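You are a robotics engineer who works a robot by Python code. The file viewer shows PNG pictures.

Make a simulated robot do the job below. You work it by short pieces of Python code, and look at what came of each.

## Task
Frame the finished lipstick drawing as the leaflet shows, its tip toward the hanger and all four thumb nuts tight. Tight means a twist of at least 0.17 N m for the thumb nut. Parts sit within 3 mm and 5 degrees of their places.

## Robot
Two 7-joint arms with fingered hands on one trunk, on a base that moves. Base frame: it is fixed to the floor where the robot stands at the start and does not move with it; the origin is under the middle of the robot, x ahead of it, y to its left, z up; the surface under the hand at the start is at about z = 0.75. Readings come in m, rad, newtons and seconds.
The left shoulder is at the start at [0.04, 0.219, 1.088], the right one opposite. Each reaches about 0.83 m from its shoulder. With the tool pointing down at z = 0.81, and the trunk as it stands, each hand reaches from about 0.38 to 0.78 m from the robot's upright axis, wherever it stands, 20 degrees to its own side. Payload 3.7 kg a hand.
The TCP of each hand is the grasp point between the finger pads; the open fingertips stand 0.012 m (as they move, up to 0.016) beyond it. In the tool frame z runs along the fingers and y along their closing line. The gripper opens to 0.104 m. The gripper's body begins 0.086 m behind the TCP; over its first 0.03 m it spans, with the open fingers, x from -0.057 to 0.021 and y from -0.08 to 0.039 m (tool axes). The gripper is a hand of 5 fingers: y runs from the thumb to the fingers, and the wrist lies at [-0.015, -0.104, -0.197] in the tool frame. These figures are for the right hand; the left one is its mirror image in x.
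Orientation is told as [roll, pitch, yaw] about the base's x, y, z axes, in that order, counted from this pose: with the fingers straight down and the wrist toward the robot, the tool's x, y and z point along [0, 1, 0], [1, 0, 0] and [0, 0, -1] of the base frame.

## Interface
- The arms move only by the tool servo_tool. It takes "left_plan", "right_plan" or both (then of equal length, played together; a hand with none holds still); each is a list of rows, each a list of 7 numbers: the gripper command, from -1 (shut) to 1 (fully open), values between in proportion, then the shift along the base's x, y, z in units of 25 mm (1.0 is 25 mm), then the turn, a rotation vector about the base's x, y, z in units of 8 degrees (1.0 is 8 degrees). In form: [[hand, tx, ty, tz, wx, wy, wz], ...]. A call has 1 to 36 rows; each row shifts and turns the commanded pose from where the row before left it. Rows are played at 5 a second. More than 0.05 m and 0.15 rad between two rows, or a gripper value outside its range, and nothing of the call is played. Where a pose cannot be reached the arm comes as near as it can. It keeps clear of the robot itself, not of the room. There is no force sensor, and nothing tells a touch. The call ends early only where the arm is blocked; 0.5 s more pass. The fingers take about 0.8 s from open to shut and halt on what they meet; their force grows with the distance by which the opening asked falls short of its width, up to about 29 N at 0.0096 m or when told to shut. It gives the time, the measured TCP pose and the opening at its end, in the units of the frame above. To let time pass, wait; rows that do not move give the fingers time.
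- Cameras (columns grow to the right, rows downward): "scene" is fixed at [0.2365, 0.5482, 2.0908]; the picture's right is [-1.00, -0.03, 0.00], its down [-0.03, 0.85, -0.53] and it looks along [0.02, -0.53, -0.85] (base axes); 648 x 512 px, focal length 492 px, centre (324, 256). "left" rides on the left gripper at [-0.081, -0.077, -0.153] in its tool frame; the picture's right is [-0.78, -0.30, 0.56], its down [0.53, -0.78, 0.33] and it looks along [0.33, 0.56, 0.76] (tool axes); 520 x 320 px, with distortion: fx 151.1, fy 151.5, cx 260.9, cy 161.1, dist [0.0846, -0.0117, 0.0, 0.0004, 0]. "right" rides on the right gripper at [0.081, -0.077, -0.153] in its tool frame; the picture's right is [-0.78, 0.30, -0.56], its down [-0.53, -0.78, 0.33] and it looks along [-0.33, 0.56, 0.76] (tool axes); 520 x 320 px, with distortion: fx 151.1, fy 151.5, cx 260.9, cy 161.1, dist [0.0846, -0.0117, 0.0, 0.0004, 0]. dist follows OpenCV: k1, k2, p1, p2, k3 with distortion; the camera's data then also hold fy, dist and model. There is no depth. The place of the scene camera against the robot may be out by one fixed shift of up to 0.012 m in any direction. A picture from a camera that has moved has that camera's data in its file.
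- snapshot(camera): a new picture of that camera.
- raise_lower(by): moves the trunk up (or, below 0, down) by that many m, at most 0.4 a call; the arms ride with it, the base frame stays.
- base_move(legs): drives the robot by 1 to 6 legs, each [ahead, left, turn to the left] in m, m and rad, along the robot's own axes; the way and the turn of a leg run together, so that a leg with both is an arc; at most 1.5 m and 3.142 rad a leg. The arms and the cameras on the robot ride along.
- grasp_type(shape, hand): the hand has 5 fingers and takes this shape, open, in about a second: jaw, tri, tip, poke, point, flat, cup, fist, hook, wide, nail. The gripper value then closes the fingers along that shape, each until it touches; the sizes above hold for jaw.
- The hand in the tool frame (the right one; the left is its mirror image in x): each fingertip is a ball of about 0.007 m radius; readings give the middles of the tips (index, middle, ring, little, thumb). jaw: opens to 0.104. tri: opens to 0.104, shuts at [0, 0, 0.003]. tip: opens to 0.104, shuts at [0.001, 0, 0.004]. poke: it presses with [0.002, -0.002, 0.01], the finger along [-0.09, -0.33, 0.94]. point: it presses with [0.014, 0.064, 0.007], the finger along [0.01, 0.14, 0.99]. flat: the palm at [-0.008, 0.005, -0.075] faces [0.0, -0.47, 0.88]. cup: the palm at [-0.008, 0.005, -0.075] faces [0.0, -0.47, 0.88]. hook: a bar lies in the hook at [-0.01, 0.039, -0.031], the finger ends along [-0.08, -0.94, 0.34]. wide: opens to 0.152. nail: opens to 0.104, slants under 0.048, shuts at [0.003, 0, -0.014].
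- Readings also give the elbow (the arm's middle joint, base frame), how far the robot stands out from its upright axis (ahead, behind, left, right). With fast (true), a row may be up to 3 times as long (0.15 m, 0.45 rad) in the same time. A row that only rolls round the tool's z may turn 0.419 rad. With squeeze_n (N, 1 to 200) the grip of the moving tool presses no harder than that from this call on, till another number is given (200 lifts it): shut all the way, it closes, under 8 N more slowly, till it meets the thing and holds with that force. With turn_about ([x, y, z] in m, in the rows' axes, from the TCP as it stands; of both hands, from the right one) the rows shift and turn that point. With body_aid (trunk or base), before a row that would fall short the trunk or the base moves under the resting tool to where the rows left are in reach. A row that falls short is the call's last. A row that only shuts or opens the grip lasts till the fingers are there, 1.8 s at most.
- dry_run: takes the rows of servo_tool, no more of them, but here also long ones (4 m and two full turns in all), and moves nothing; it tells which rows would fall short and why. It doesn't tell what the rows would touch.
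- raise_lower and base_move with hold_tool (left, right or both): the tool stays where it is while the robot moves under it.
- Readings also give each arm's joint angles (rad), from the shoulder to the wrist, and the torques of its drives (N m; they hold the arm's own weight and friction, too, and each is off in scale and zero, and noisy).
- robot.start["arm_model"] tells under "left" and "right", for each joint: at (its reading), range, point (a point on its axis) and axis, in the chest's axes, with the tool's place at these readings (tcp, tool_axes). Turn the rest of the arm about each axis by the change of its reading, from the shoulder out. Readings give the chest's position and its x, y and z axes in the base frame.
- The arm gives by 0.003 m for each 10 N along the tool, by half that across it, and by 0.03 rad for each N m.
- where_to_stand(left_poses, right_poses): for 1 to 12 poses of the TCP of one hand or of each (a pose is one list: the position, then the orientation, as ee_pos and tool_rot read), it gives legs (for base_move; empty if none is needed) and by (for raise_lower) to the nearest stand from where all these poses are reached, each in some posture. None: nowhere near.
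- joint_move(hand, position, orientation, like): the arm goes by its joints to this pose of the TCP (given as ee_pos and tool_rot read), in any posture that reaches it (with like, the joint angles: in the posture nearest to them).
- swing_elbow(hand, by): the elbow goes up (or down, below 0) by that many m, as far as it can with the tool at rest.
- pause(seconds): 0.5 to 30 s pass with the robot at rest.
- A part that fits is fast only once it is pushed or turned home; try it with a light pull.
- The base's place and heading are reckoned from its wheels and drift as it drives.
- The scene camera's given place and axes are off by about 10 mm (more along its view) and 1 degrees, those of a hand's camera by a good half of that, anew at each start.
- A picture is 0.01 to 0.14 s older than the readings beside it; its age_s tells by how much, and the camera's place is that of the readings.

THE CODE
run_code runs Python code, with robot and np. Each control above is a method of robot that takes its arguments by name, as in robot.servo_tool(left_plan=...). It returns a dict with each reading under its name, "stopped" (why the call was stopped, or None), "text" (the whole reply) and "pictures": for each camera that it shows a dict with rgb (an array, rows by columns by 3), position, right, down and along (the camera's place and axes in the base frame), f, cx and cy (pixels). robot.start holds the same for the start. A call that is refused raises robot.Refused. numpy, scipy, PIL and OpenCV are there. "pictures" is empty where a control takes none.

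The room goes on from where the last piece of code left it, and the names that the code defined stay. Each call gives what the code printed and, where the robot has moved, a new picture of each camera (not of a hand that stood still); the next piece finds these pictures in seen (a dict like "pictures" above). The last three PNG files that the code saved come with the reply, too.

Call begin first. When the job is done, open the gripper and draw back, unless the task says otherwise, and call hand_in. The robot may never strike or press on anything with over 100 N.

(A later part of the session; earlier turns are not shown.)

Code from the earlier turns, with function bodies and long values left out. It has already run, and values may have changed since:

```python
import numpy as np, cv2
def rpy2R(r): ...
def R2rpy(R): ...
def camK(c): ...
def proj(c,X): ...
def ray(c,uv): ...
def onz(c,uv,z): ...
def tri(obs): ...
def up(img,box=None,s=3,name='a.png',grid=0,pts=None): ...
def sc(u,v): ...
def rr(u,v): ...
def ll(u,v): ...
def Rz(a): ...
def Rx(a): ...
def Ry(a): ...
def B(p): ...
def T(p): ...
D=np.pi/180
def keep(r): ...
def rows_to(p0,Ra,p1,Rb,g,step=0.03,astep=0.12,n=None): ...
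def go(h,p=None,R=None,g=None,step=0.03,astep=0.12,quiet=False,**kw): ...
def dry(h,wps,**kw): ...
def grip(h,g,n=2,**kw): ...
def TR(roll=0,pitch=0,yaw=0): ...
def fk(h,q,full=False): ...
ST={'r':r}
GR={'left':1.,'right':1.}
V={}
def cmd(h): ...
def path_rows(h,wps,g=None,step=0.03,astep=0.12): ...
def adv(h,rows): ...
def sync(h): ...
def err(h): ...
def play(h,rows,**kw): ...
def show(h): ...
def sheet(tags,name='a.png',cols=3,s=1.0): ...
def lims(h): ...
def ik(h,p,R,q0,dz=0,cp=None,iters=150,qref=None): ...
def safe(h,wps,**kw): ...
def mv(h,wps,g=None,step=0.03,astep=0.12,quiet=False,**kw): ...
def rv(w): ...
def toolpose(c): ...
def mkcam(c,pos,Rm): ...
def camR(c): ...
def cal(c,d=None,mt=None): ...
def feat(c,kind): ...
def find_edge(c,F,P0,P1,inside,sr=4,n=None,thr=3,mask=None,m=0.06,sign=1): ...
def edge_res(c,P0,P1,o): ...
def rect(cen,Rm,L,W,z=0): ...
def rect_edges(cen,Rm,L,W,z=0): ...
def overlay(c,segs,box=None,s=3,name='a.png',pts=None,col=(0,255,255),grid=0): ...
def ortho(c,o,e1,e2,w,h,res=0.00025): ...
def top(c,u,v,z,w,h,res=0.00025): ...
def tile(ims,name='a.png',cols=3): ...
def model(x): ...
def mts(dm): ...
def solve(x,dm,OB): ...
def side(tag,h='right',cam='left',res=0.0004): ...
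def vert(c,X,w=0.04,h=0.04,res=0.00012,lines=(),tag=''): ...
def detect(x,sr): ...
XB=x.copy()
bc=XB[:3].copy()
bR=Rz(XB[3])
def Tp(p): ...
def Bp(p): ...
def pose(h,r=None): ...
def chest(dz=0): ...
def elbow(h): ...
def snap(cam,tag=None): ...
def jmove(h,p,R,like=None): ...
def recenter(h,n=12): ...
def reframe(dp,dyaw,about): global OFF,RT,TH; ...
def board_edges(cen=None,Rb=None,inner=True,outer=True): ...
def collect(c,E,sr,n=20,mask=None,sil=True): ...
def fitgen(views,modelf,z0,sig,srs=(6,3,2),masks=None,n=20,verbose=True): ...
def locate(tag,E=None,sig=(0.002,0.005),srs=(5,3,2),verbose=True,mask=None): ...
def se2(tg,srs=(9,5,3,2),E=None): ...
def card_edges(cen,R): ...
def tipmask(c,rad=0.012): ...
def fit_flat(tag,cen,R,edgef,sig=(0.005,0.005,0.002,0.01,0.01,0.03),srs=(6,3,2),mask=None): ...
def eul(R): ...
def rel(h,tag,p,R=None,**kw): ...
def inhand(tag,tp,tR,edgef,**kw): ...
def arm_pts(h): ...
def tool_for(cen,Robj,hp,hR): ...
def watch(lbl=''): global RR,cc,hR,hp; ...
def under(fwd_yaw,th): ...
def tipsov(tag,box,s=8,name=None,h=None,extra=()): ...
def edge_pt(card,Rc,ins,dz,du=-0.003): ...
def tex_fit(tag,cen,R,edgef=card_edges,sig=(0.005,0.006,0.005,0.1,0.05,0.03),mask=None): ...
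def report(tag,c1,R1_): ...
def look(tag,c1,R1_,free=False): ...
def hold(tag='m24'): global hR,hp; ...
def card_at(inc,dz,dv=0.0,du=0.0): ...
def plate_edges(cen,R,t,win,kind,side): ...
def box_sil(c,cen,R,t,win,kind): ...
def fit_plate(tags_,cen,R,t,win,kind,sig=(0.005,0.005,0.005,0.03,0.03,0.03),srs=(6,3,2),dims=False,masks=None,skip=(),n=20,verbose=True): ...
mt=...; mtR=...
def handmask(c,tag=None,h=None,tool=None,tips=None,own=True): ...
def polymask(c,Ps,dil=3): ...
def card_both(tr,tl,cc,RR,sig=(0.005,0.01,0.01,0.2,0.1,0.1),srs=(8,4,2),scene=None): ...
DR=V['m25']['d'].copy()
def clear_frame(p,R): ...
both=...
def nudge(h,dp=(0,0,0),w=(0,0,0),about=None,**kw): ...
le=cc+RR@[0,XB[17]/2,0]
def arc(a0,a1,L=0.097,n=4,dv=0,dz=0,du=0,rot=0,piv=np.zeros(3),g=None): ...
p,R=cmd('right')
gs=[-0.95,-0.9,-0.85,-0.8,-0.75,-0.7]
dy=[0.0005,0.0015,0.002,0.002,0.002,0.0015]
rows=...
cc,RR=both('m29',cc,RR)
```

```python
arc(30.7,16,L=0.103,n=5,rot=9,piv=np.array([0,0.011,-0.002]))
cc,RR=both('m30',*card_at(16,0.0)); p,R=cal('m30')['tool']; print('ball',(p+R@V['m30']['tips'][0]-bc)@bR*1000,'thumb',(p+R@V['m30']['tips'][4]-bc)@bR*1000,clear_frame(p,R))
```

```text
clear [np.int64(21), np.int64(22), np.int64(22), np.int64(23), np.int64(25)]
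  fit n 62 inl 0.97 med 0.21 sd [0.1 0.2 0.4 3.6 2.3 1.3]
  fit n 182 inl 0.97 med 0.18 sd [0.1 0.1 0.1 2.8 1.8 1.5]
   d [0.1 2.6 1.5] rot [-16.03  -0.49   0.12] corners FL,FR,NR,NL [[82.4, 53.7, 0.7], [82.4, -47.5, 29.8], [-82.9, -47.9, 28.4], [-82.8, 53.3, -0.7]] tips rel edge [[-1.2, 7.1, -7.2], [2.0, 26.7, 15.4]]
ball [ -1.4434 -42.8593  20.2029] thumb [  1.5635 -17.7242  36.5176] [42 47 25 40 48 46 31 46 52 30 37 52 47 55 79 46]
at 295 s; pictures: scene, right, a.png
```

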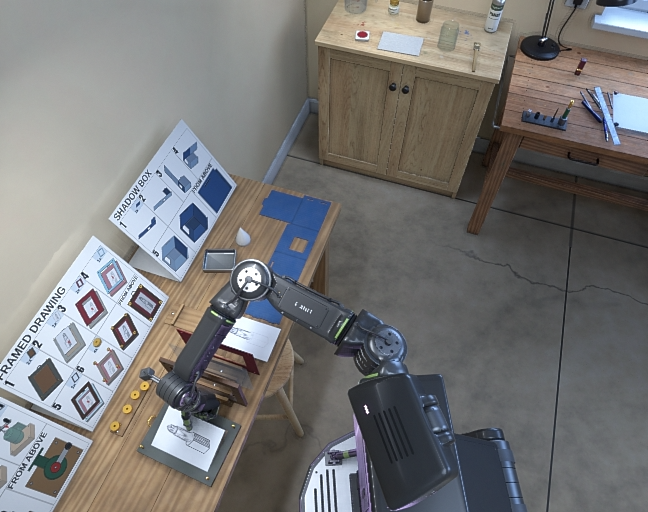

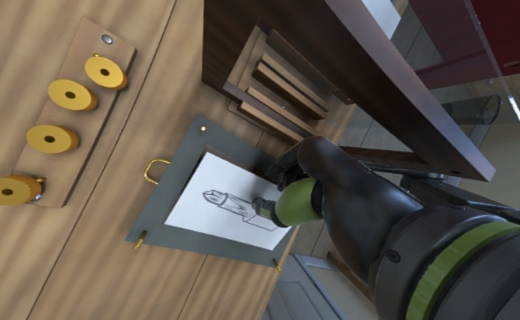

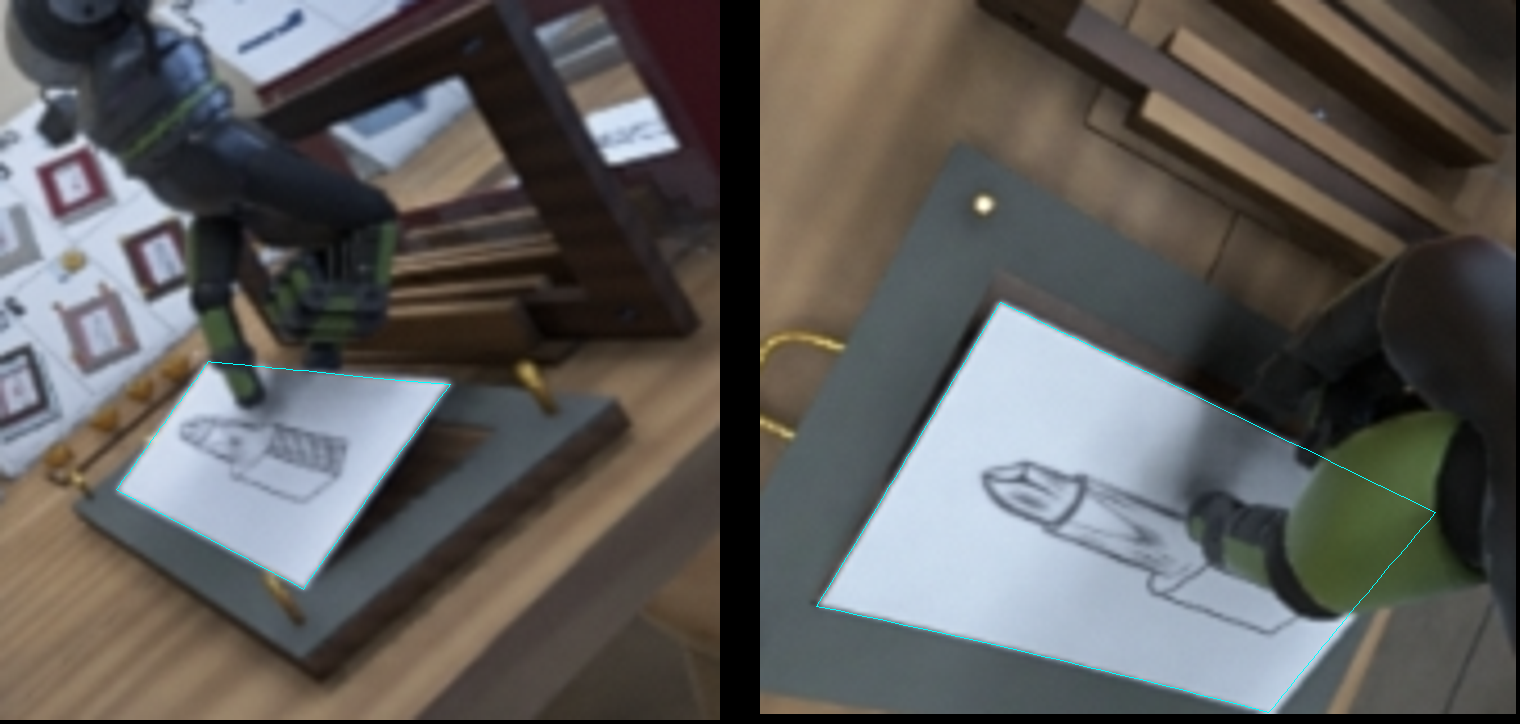

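```python
arc(16,9.6,L=0.104,n=3,rot=6,piv=np.array([0,0.011,-0.002]))
cc,RR=both('m31',*card_at(9.6,0.0)); p,R=cal('m31')['tool']; print('ball',(p+R@V['m31']['tips'][0]-bc)@bR*1000,'thumb',(p+R@V['m31']['tips'][4]-bc)@bR*1000,clear_frame(p,R))
nudge('right',(0,-0.005,0),step=0.002)
cc,RR=both('m32',*card_at(8,0.0)); p,R=cal('m32')['tool']; print('ball',(p+R@V['m32']['tips'][0]-bc)@bR*1000,'thumb',(p+R@V['m32']['tips'][4]-bc)@bR*1000,clear_frame(p,R))
```

```text
clear [np.int64(28), np.int64(30), np.int64(34)]
  fit n 54 inl 0.94 med 0.12 sd [0.1 0.2 0.3 3.8 1.9 1.1]
  fit n 178 inl 0.95 med 0.16 sd [0.1 0.1 0.1 3.2 1.8 1.4]
   d [0.2 3.6 1.4] rot [-9.99 -0.38 -0.03] corners FL,FR,NR,NL [[82.3, 53.6, 0.9], [82.2, -50.1, 19.1], [-83.1, -50.0, 18.0], [-82.9, 53.7, -0.2]] tips rel edge [[-0.6, 6.0, -8.3], [2.6, 30.0, 9.7]]
ball [ -0.9694 -45.6109   9.4017] thumb [  2.1432 -18.8999  22.9595] [38 52 35 51 45 52 40 57 52 34 46 64 54 62 85 53]
  fit n 55 inl 0.98 med 0.17 sd [0.1 0.2 0.4 3.7 1.9 1.2]
  fit n 182 inl 0.95 med 0.18 sd [0.1 0.1 0.1 3.1 1.7 1.4]
   d [-0.2  2.9  2.4] rot [-9.56 -0.53 -0.41] corners FL,FR,NR,NL [[82.4, 51.8, 0.9], [81.5, -52.1, 18.4], [-83.7, -50.9, 16.9], [-82.8, 52.9, -0.6]] tips rel edge [[-0.5, 1.9, -7.6], [2.5, 26.0, 10.2]]
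ball [ -1.4808 -50.8327   9.8092] thumb [  1.5763 -24.1303  23.3966] [34 50 30 46 40 50 35 52 47 30 41 58 50 58 81 49]
at 297 s; pictures: scene, right, a.png
```

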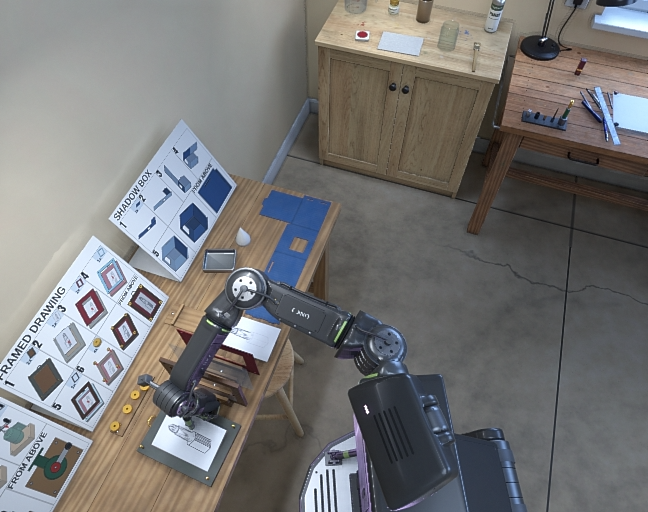

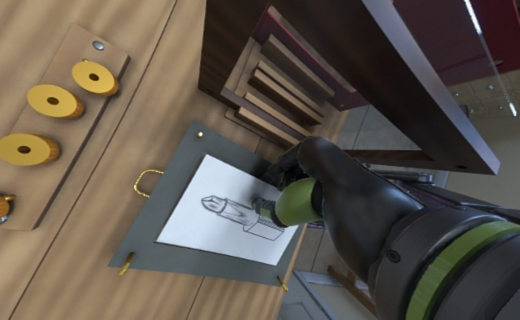

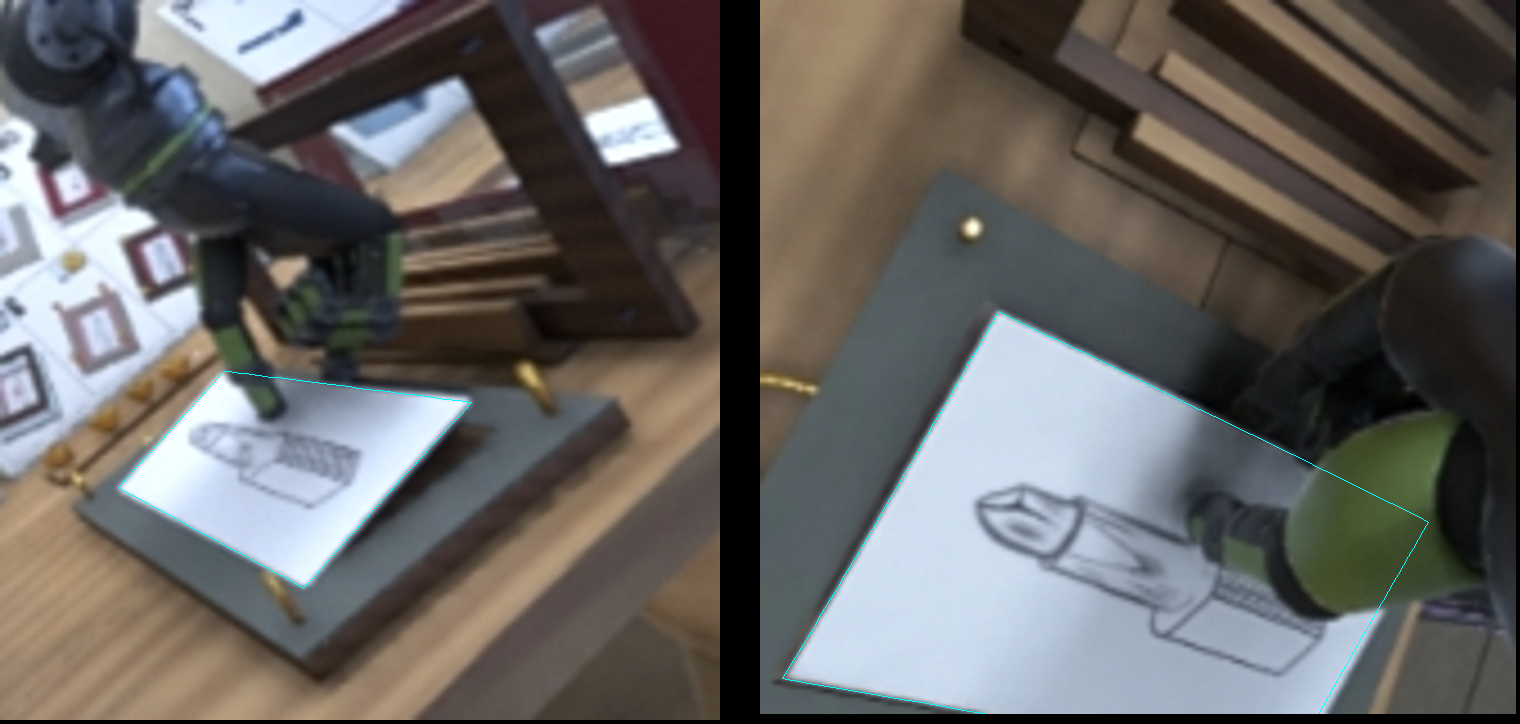

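```python
nudge('right',(0,0.002,-0.001),step=0.001); cc,RR=both('m33',cc,RR)
nudge('right',(0,-0.005,0),step=0.002); cc,RR=both('m34',cc,RR)
p,R=cal('m34')['tool']; print('ball',(p+R@V['m34']['tips'][0]-bc)@bR*1000,'thumb',(p+R@V['m34']['tips'][4]-bc)@bR*1000,clear_frame(p,R))
```

```text
fit n 61 inl 0.98 med 0.14 sd [0.1 0.2 0.4 3.7 1.8 1.1]
  fit n 182 inl 0.96 med 0.17 sd [0.1 0.1 0.1 3.1 1.7 1.4]
   d [0.1 2.  1.4] rot [-8.43 -0.41 -0.18] corners FL,FR,NR,NL [[82.3, 53.2, 0.7], [81.9, -50.9, 16.2], [-83.3, -50.4, 15.0], [-82.9, 53.7, -0.4]] tips rel edge [[-1.5, 1.5, -7.2], [2.5, 25.4, 9.8]]
  fit n 71 inl 1.00 med 0.14 sd [0.1 0.2 0.4 3.6 1.8 1.1]
  fit n 184 inl 0.95 med 0.17 sd [0.1 0.1 0.1 3.1 1.7 1.4]
   d [-0.6  2.8  2. ] rot [-7.79 -0.36 -0.05] corners FL,FR,NR,NL [[82.2, 53.5, 0.8], [82.1, -50.8, 15.0], [-83.2, -50.7, 14.0], [-83.0, 53.6, -0.3]] tips rel edge [[-0.6, -2.0, -5.8], [2.4, 21.9, 10.6]]
ball [ -1.1259 -53.505    9.0313] thumb [  1.86   -27.6603  22.0957] [30 51 27 43 36 50 32 49 43 27 37 55 46 54 78 45]
at 298 s; pictures: scene, a.png
```

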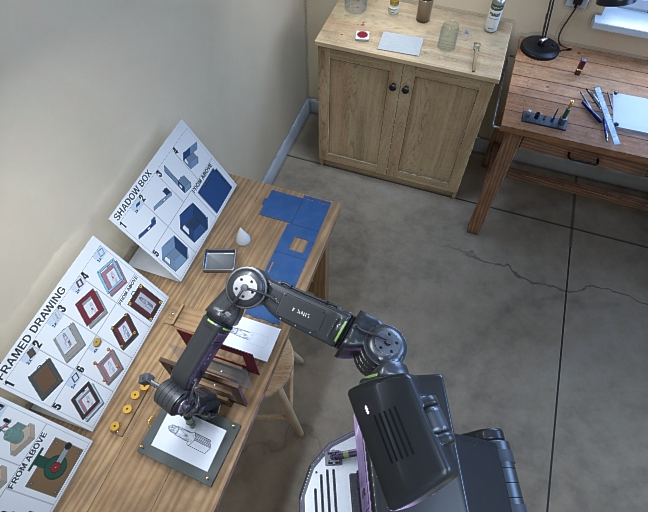

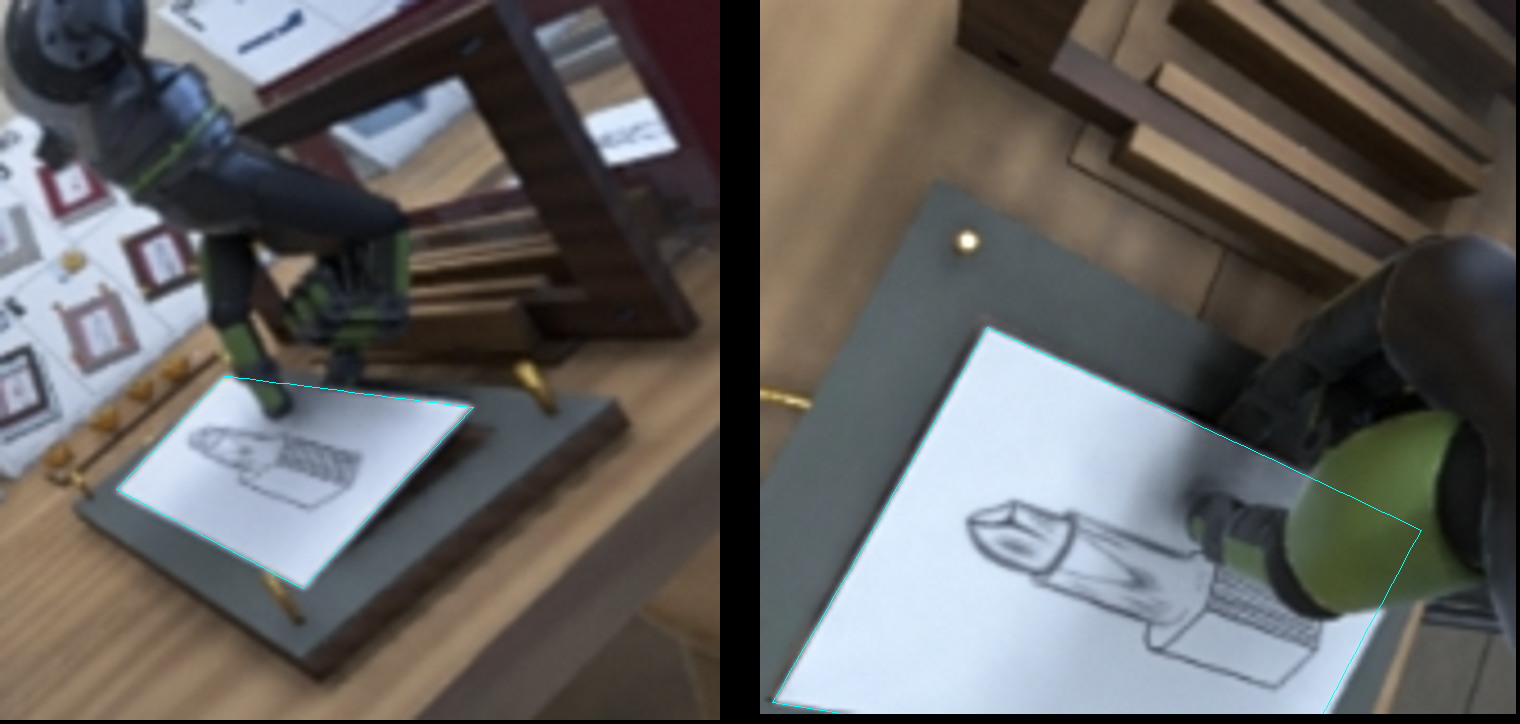

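```python
nudge('right',(0,-0.009,0),step=0.0015); cc,RR=both('m35',*card_at(0,0.0))
```

```text
fit n 60 inl 0.98 med 0.18 sd [0.1 0.2 0.4 3.5 1.8 1.2]
  fit n 194 inl 0.95 med 0.15 sd [0.1 0.1 0.1 3.  1.6 1.4]
   d [-0.9  3.1  2.2] rot [ 0.39 -0.23 -0.13] corners FL,FR,NR,NL [[82.1, 53.4, 0.3], [81.8, -51.9, -0.4], [-83.4, -51.5, -1.1], [-83.2, 53.8, -0.4]] tips rel edge [[-0.3, -10.0, 9.9], [1.7, 16.1, 23.0]]
at 300 s; pictures: scene, right, a.png
```

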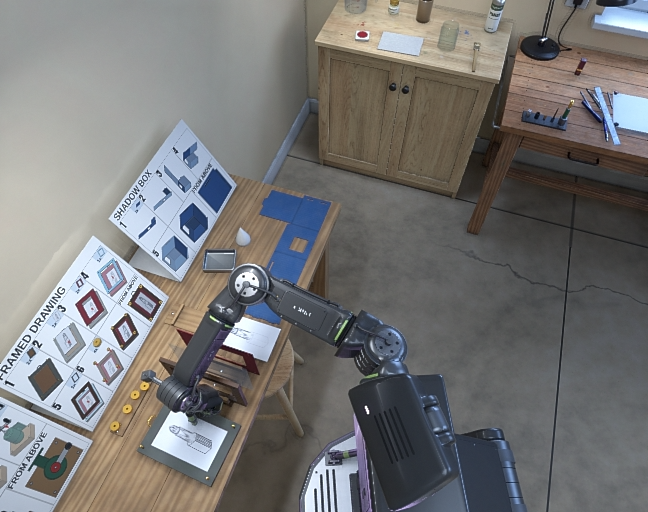

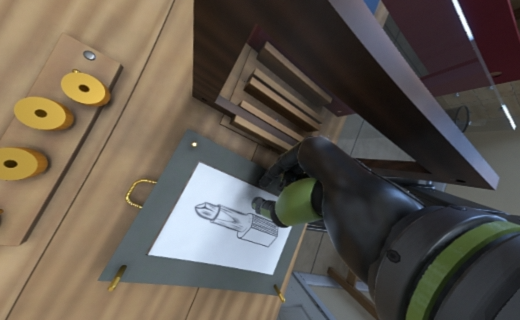

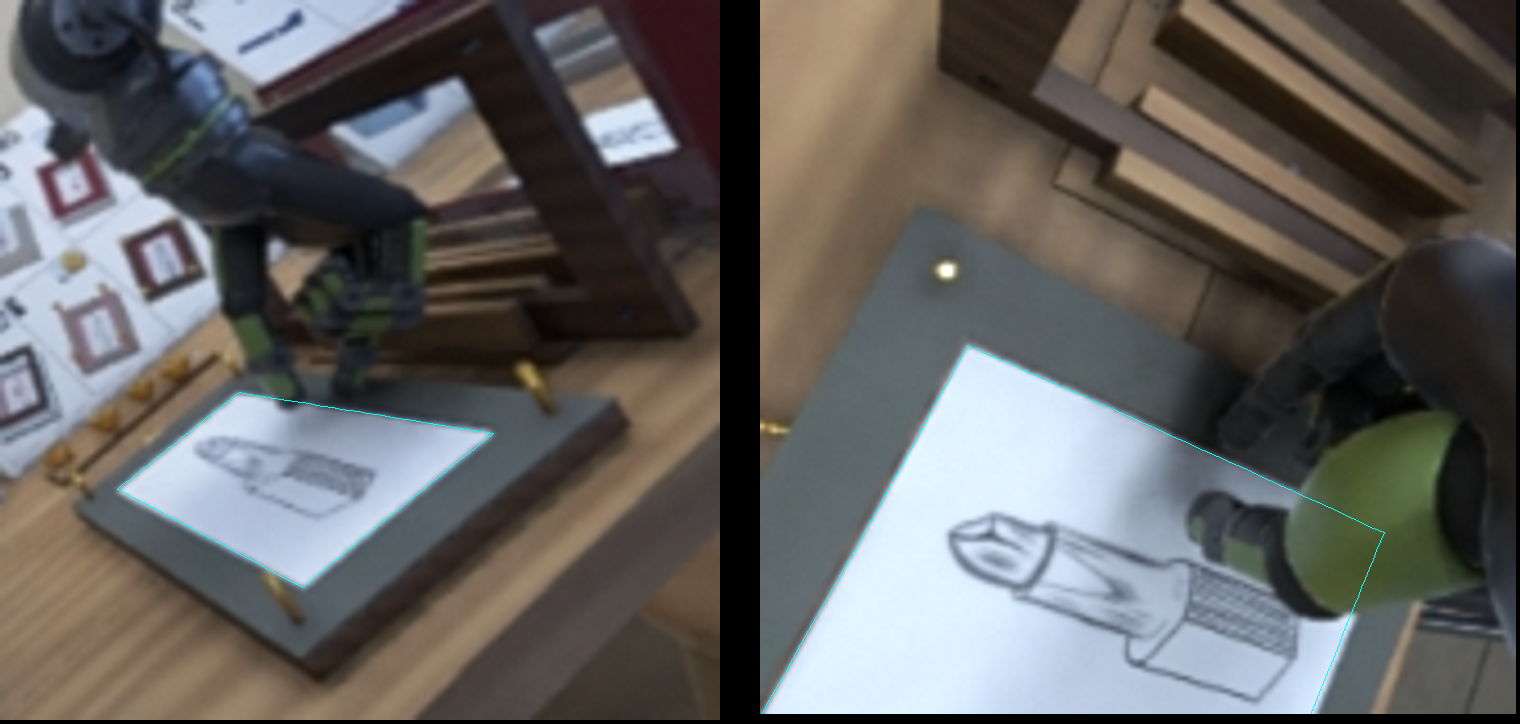

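```python
p,R=cmd('right'); mv('right',[(p+[0,0.03,0.02],R),(p+[0,0.05,0.12],R),(p+[0,0.04,0.23],R),([0.45,0.15,1.02],under(80,50))])
mv('left',[([0.36,0.60,0.93],Rz(-15*D)@TR(0,-20,0)),([0.44,0.60,0.86],TR(0,0,-5))]); snap('left','v0'); print(elbow('left'))
mv('left',[([0.47,0.575,0.82],TR(0,5,-20))]); snap('left','v1'); print(elbow('left'))
ims=[]
for t in ('v0','v1'):
    c=locate(t,E=board_edges(inner=False),sig=(0.003,0.005)); c1,R1_=fit_flat(t,cc,RR,card_edges,sig=(0.003,0.003,0.002,0.02,0.02,0.02)); print(np.round((rect(c1,R1_,XB[16],XB[17])-bc)@bR*1000,1).tolist())
    ims.append(ortho(c,bc,-bR[:,1],bR[:,0],0.17,0.23,0.00025))
tile(ims,'a.png')
```

```text
right p [0.4502 0.1493 1.0199] rpy [   0.    40.2 -100.2] err [ 0.2 -0.7 -0.1  0.2 -0.  -0.2] open 0.0132 q [ 2.46  1.46 -2.01  1.82 -1.34  1.93 -0.53] t 305.3
left p [0.4396 0.5961 0.8594] rpy [ 0.3  0.1 -5. ] err [-0.4 -3.9 -0.6  0.3  0.1 -0. ] open 0.0052 q [ 1.06  0.17 -0.88  1.46  0.7  -1.42  0.36] t 307.5
[0.0856 0.731  0.9407]
left p [0.4701 0.5747 0.8198] rpy [ -0.1   5.  -19.7] err [ 0.1 -0.3 -0.2 -0.1  0.   0.3] open 0.0052 q [ 1.12  0.04 -0.91  1.11  0.86 -1.3  -0.01] t 308.7
[0.1185 0.6965 0.956 ]
  fit n 72 inl 0.99 med 0.09 sd [0.3 0.4 0.6 3.3 2.3 1.1]
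   v0 d mm [-0.6  0.7 -1.1] deg [ 0.06 -0.13 -0.05]
  fit n 80 inl 1.00 med 0.02 sd [0.1 0.1 0.3 6.  3.7 1.4]
[[81.3, 53.9, 1.3], [81.4, -51.4, 1.1], [-83.8, -51.6, 1.1], [-84.0, 53.7, 1.3]]
  fit n 69 inl 0.97 med 0.07 sd [0.3 0.3 0.4 3.1 2.2 1.1]
   v1 d mm [-1.3  0.5  0.2] deg [-0.01 -0.14 -0.15]
  fit n 80 inl 1.00 med 0.02 sd [0.1 0.1 0.3 5.3 3.7 1.3]
[[81.4, 53.7, 1.2], [81.4, -51.6, 0.8], [-83.8, -51.6, 0.8], [-83.9, 53.7, 1.2]]
at 309 s; pictures: scene, right, left, a.png
```

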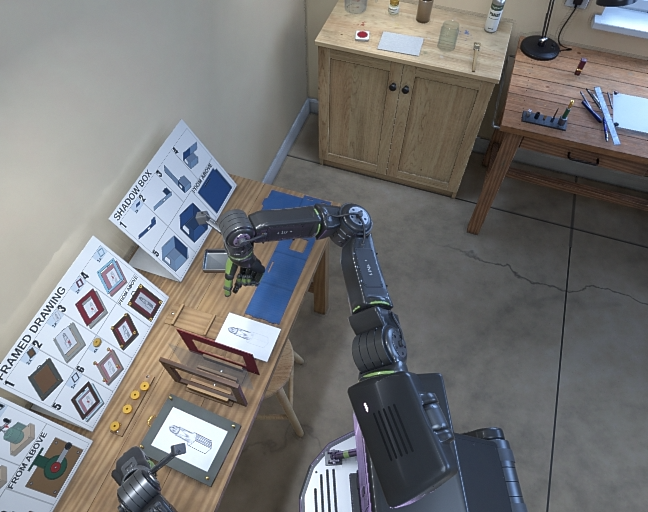

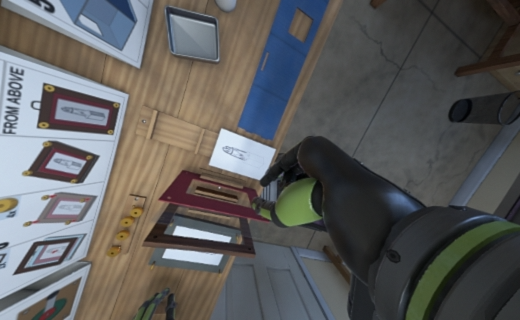

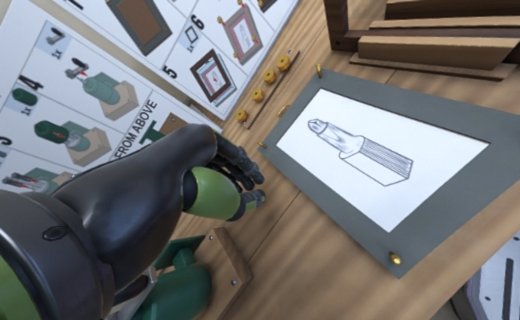

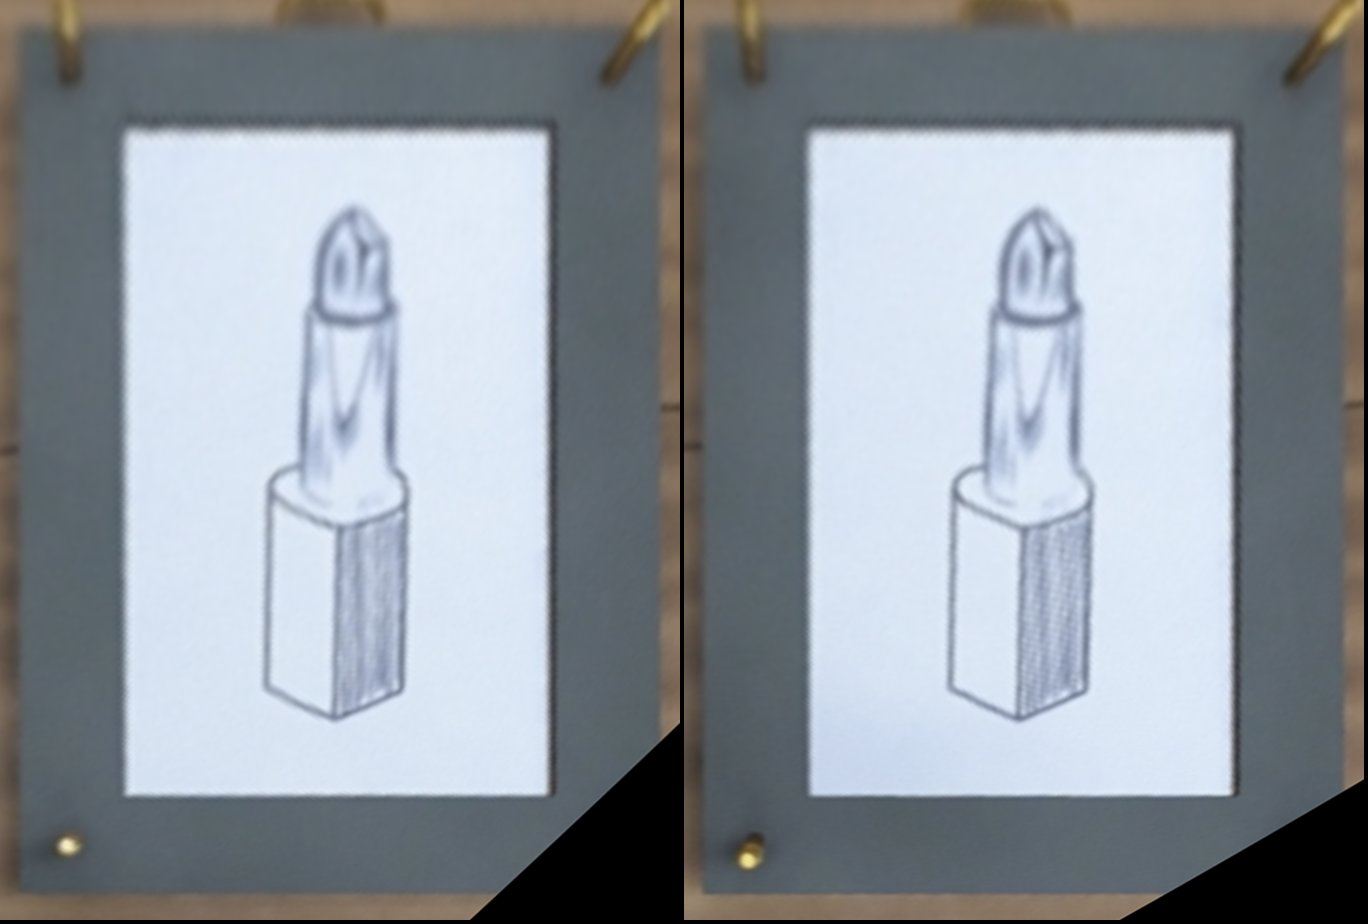

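```python
mv('left',[([0.42,0.58,0.90],TR(0,-20,-10)),([0.38,0.57,0.87],TR(0,-50,0)),([0.39,0.56,0.845],TR(0,-55,0))]); snap('left','v2'); print(elbow('left'))
c=locate('v2',E=board_edges(inner=False),sig=(0.003,0.005)); c1,R1_=fit_flat('v2',cc,RR,card_edges,sig=(0.003,0.003,0.002,0.02,0.02,0.02)); print(np.round((rect(c1,R1_,XB[16],XB[17])-bc)@bR*1000,1).tolist())
up(V['v2']['rgb'],(300,130,520,310),6,'a.png')
tile([ortho(cal(t),bc,-bR[:,1],bR[:,0],0.17,0.23,0.00025) for t in ('v2','ln2')],'b.png')
```

```text
left p [0.389  0.5607 0.8419] rpy [  0.3 -54.9  -0.4] err [-1.   0.7 -3.1  0.2  0.1 -0.2] open 0.0052 q [ 0.2   0.23 -0.69  1.95 -0.45 -0.46  0.72] t 311.8
[-0.0995  0.6592  0.7807]
  fit n 70 inl 0.86 med 0.22 sd [0.3 0.4 0.3 2.2 1.3 2.1]
   v2 d mm [-1.4  1.5 -0.4] deg [ 0.23  0.85 -0.05]
  fit n 80 inl 1.00 med 0.04 sd [0.2 0.1 0.1 2.1 1.1 1.6]
[[78.8, 54.1, -0.6], [79.3, -51.2, -1.1], [-85.9, -52.0, 1.4], [-86.4, 53.3, 1.9]]
at 312 s; pictures: scene, left, a.png, b.png
```

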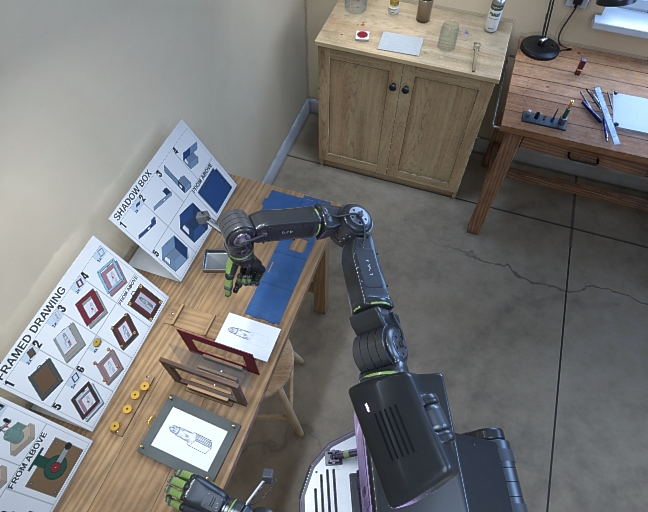

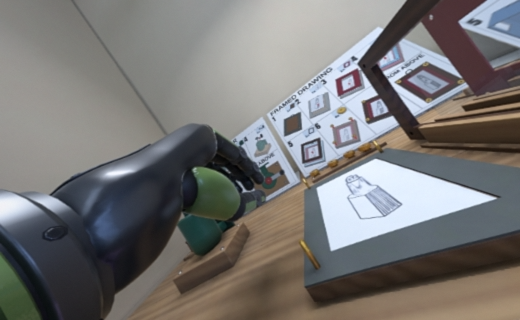

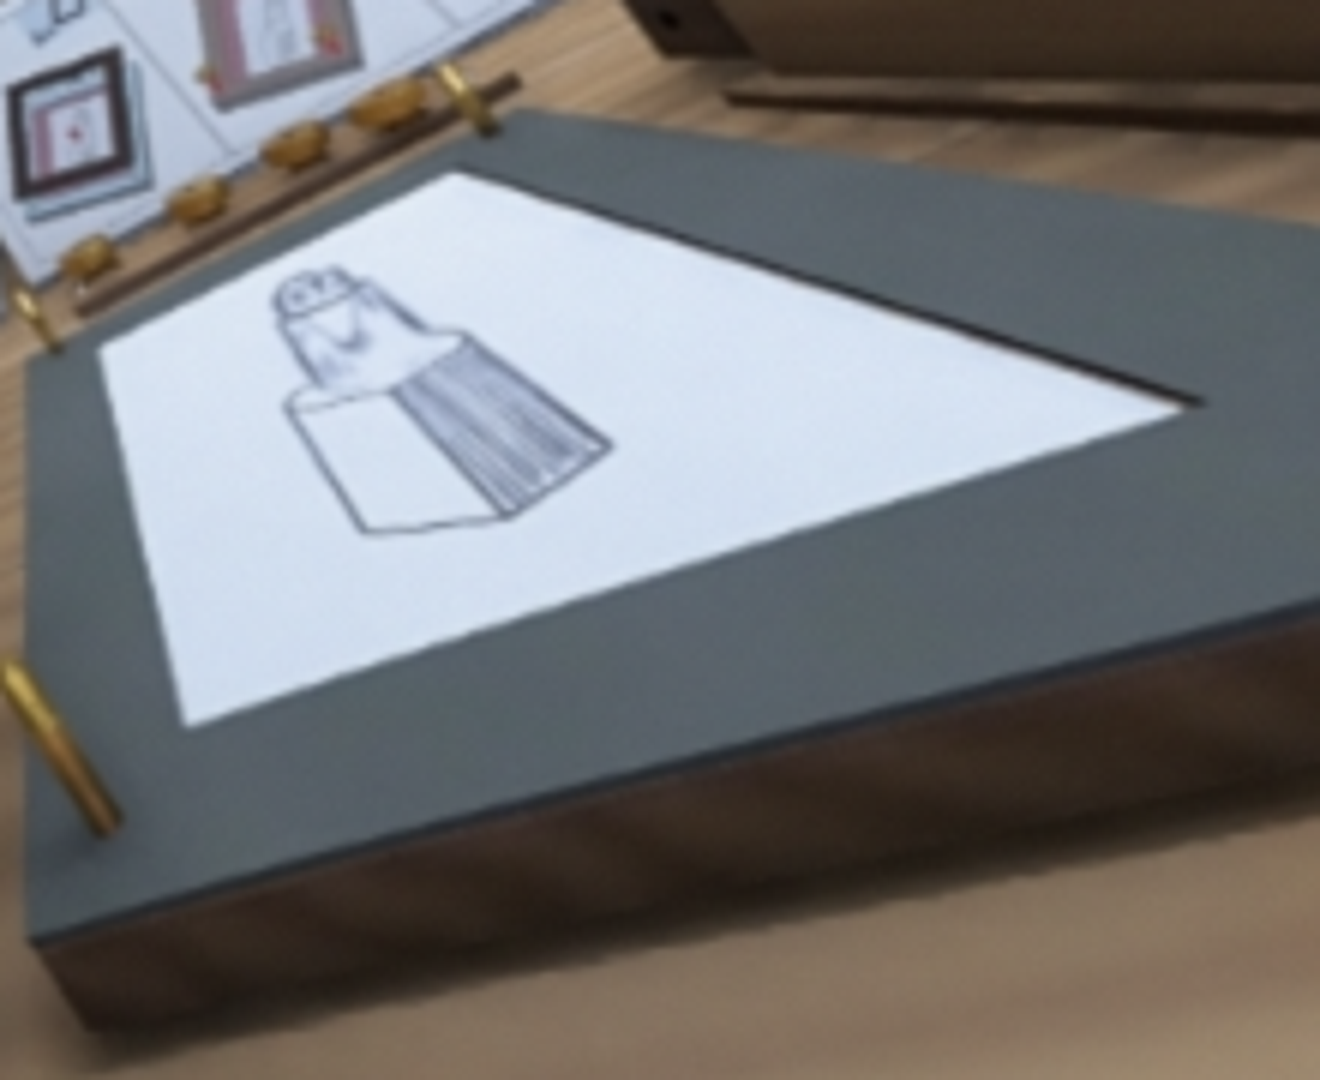

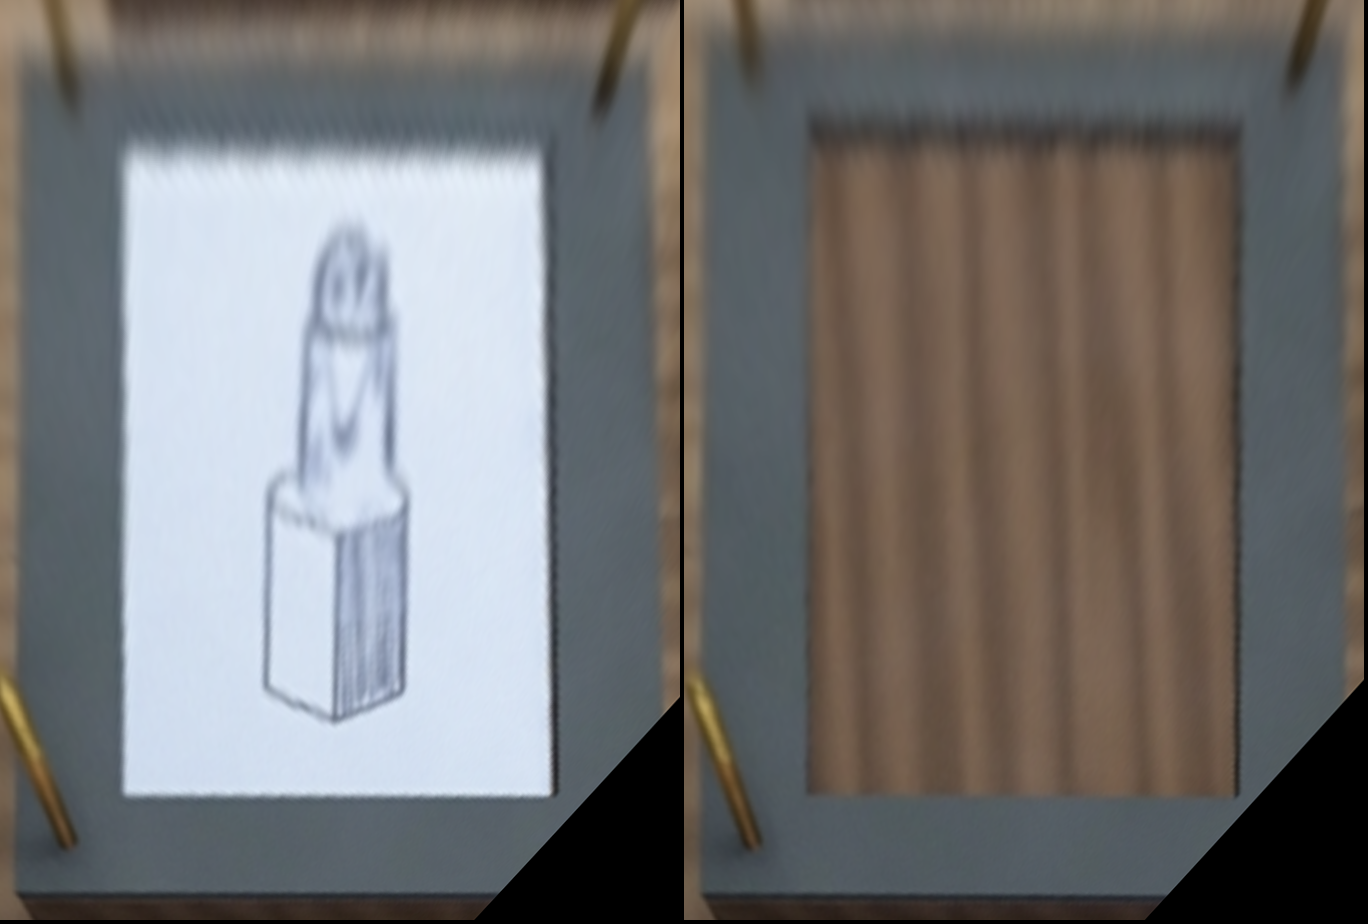

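```python
def sidegrip(yaw,thumb_left=True,pitch=0):
    z=Rz(yaw*D)@Ry(pitch*D)@[1,0,0]; y=Rz(yaw*D)@[0,-1. if thumb_left else 1.,0]
    return np.array([np.cross(y,z),y,z]).T
ne=mt+mtR@[-XB[4]/2,0,0]; print(ne)
seqs={'left thumbL':('left',[([0.30,0.246,0.837],sidegrip(4.6)),([0.36,0.246,0.837],sidegrip(4.6)),([0.36,0.246,1.03],sidegrip(4.6)),([0.36,0.40,1.0],Rx(45*D)@sidegrip(4.6)),([0.34,0.466,0.95],under(1,0)),([0.34,0.466,0.80],under(1,0)),([0.33,0.466,0.79],under(1,50))]),
'right thumbL':('right',[([0.30,0.246,0.837],sidegrip(4.6)),([0.36,0.246,0.837],sidegrip(4.6)),([0.36,0.246,1.03],sidegrip(4.6)),([0.36,0.40,1.0],Rx(-45*D)@sidegrip(4.6)),([0.34,0.466,0.95],under(1,0)),([0.34,0.466,0.80],under(1,0)),([0.33,0.466,0.79],under(1,50))])}
print(Rx(90*D)@sidegrip(0),under(0,0))
rng=np.random.default_rng(0)
for du in (0,-0.15):
  for nm,(h,sq) in seqs.items():
    sq[3]=(sq[3][0],Rx(45*D)@sidegrip(4.6))
    best=[]
    for k in range(8):
        q=np.array([0.3,0.4,-0.4,2.0,rng.uniform(-2.5,2.5),rng.choice([-1,1]),rng.uniform(-2.5,2.5)]); out=[]; 
        for p,R in sq:
            q,e1_,e2_,el=ik(h,p,R,q,cp=chest()[0]+[du,0,0],iters=60); out.append((q,e1_+0.3*e2_,el))
        qs=np.array([o[0] for o in out]); best.append((sum(o[1] for o in out)*100+np.abs(np.diff(qs,axis=0)).max()-np.minimum(qs-lims(h)[:,0],lims(h)[:,1]-qs).min(),out))
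    best.sort(key=lambda b:b[0]); print(du,nm,round(best[0][0],2))
    for o in best[0][1]: print('   ',np.round(o[0],2),round(o[1],4),np.round(o[2],2))
```

```text
[0.355  0.2438 0.8372]
[[ 0.  0.  1.]
 [-1. -0.  0.]
 [ 0. -1.  0.]] [[ 0. -0.  1.]
 [-1. -0.  0.]
 [ 0. -1.  0.]]
0 left thumbL 1.23
    [ 0.22 -0.04 -1.4   1.83 -0.74 -0.53 -0.68] 0.0 [-0.06  0.57  0.78]
    [ 0.41 -0.11 -1.4   1.66 -0.71 -0.51 -0.52] 0.0 [-0.    0.58  0.8 ]
    [ 1.11 -0.22 -1.45  1.94 -0.16 -1.06 -0.4 ] 0.0 [0.14 0.61 0.95]
    [ 1.41  0.18 -1.49  2.18  0.39 -1.19 -1.02] 0.0 [0.12 0.74 1.04]
    [ 1.69  0.15 -1.77  2.21  0.62 -1.46 -1.38] 0.0 [0.13 0.73 1.12]
    [ 0.93  0.23 -1.65  2.03  0.01 -1.43 -1.77] 0.0 [0.06 0.73 0.9 ]
    [ 1.48  0.04 -1.72  1.63  1.42 -1.4  -1.99] 0.0 [0.14 0.7  1.05]
0 right thumbL 28.38
    [-0.57  0.05 -0.52  2.22  1.34  1.48 -0.12] 0.0 [-0.08  0.1   0.81]
    [-0.42  0.05 -0.39  2.17  1.48  1.4  -0.19] 0.0 [-0.04  0.12  0.79]
    [-0.03 -0.07 -0.52  2.49  1.54  1.5  -1.06] 0.078 [0.05 0.21 0.77]
    [ 0.25 -0.38 -0.69  2.19  1.63  1.85 -0.33] 0.0 [0.08 0.33 0.81]
    [ 0.26 -0.38 -0.74  2.19  2.08  1.93  0.48] 0.0011 [0.08 0.33 0.81]
    [-0.05 -0.2  -0.71  2.01  2.16  1.54  0.86] 0.0 [0.02 0.24 0.78]
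    [ 0.33 -0.38 -0.18  1.93  2.48  1.99  0.35] 0.1962 [0.1  0.34 0.81]
-0.15 left thumbL 1.11
    [ 0.68 -0.23 -1.44  1.32 -0.79 -0.42 -0.15] 0.0 [-0.08  0.57  0.85]
    [ 0.82 -0.36 -1.45  1.   -1.03 -0.31  0.25] 0.0 [-0.04  0.55  0.89]
    [ 1.35 -0.31 -1.48  1.33 -0.1  -0.59 -0.17] 0.0 [0.02 0.59 1.02]
    [ 1.48  0.02 -1.5   1.56  0.56 -0.77 -1.25] 0.0 [-0.    0.7   1.06]
    [ 1.54  0.03 -1.63  1.61  0.64 -1.18 -1.8 ] 0.0 [-0.    0.7   1.07]
    [ 1.1   0.01 -1.6   1.44  0.23 -1.06 -1.85] 0.0 [-0.03  0.68  0.94]
    [ 1.4  -0.36 -1.55  0.63  1.39 -1.44 -2.6 ] 0.0 [0.02 0.58 1.04]
-0.15 right thumbL 4.79
    [-0.19  0.07 -0.24  2.02  1.66  1.3  -0.26] 0.0 [-0.12  0.14  0.77]
    [-0.03  0.08 -0.16  1.87  1.74  1.23 -0.27] 0.0 [-0.08  0.16  0.77]
    [ 0.3   0.01 -0.12  2.24  1.95  1.37 -0.99] 0.0 [0.01 0.23 0.79]
    [ 0.54 -0.25 -0.32  1.89  2.    1.69 -0.25] 0.0 [0.02 0.33 0.83]
    [ 0.52 -0.3  -0.33  1.91  2.4   1.71  0.44] 0.0 [0.01 0.34 0.83]
    [ 0.26 -0.17 -0.38  1.74  2.43  1.37  0.74] 0.0 [-0.03  0.27  0.79]
    [ 0.73 -0.38  0.19  1.41  2.61  1.99  0.32] 0.0406 [0.04 0.37 0.88]
at 312 s; pictures: none, as the robot has not moved
```

```python
mv('right',[([0.50,0.06,1.08],under(80,45))])
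jmove('right',[0.48,0.02,1.10],TR(0,0,40),like=[1.9,1.4,-1.2,1.4,1.7,-1.7,-0.2])
mv('left',[([0.30,0.56,0.87],TR(0,-55,0)),([0.24,0.54,0.88],TR(0,-60,0))])
keep(robot.grasp_type(shape='tri',hand='left')); GR['left']=-0.7
Rs=sidegrip(4.6); 
q,e1_,e2_,el=ik('left',[0.27,0.30,0.86],Rs,[0.22,-0.04,-1.4,1.83,-0.74,-0.53,-0.68]); print(q,e1_,el)
wp=[([0.26,0.48,0.88],Rz(-10*D)@Rx(45*D)@TR(0,-75,0)),([0.27,0.36,0.86],Rz(-10*D)@Rs),([0.28,0.238,0.837],Rs)]
print(np.round(Rx(90*D)@TR(0,-90,0),2),np.round(Rs,2)); print(dry('left',wp))
```

```text
right p [0.4984 0.0571 1.0809] rpy [  -0.2   45.3 -100.5] err [-1.6 -2.9  0.9  0.3  0.1 -0.3] open 0.0132 q [ 2.83  1.39 -2.33  1.36 -1.36  2.01 -0.94] t 313.1
right p [0.4803 0.0187 1.0998] rpy [ 0.3 -0.1 39.8] err [ 0.3 -1.3 -0.2  0.3  0.1 -0.2] open 0.0132 q [ 2.14  1.61 -1.36  1.5   1.7  -1.74 -0.27] t 318.6
left p [0.239  0.5401 0.8799] rpy [ -0.5 -60.    0.4] err [-1.   0.1 -0.1 -0.2  0.   0. ] open 0.0052 q [-0.3   0.36 -0.61  2.42 -0.67 -0.36  0.73] t 321.0
[ 0.193   0.1267 -1.3511  2.0675 -0.5928 -0.5634 -0.8236] 1.942890293094024e-16 [-0.0952  0.6144  0.7781]
[[ 0.  0.  1.]
 [ 0. -1.  0.]
 [ 1.  0. -0.]] [[-0.    0.08  1.  ]
 [ 0.   -1.    0.08]
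 [ 1.    0.    0.  ]]
every row is in reach
left fingertips at the last pose, as now bent (base frame): [[0.333, 0.064, 0.827], [0.333, 0.063, 0.845], [0.298, 0.143, 0.861], [0.292, 0.146, 0.872], [0.366, 0.176, 0.835]]
at 322 s; pictures: scene, right, left
```

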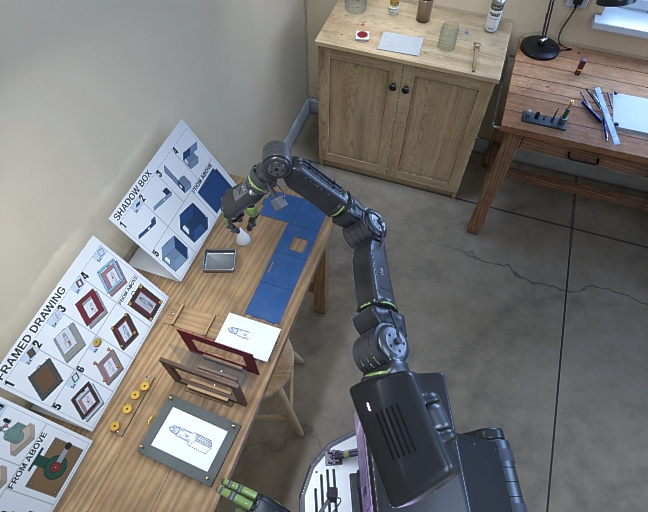

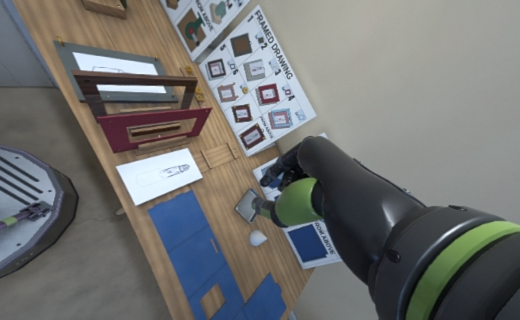

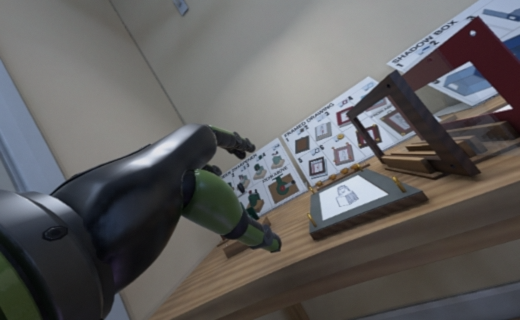

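```python
mv('left',wp); print(elbow('left')); snap('left','n0')
MWIN=(0.1466,0.0776); FWIN=(0.1728,0.112)
c=cal('n0'); m1,m1R=fit_plate(['n0'],mt,mtR,0.002,MWIN,'redc',masks=[handmask(c,'n0')]); print(m1,eul(m1R))
overlay(c,[e[2:4] for e in box_sil(c,m1,m1R,0.002,MWIN,'')],(180,40,420,260),5,'a.png')
```

```text
left p [0.282  0.2389 0.8345] rpy [ 90.1  -0.2 -85.5] err [ 2.   0.9 -2.5 -0.2 -0.1 -0.1] open 0.0143 q [ 0.48 -0.03 -1.69  1.84 -0.88 -0.8  -0.28] t 329.0
[-0.0008  0.6108  0.8069]
  fit n 142 inl 0.85 med 0.23 sd [1.  0.2 0.1 2.6 2.1 1.3] 
[0.4426 0.2555 0.8314] [91.03  0.41  4.18]
at 329 s; pictures: scene, left, a.png
```

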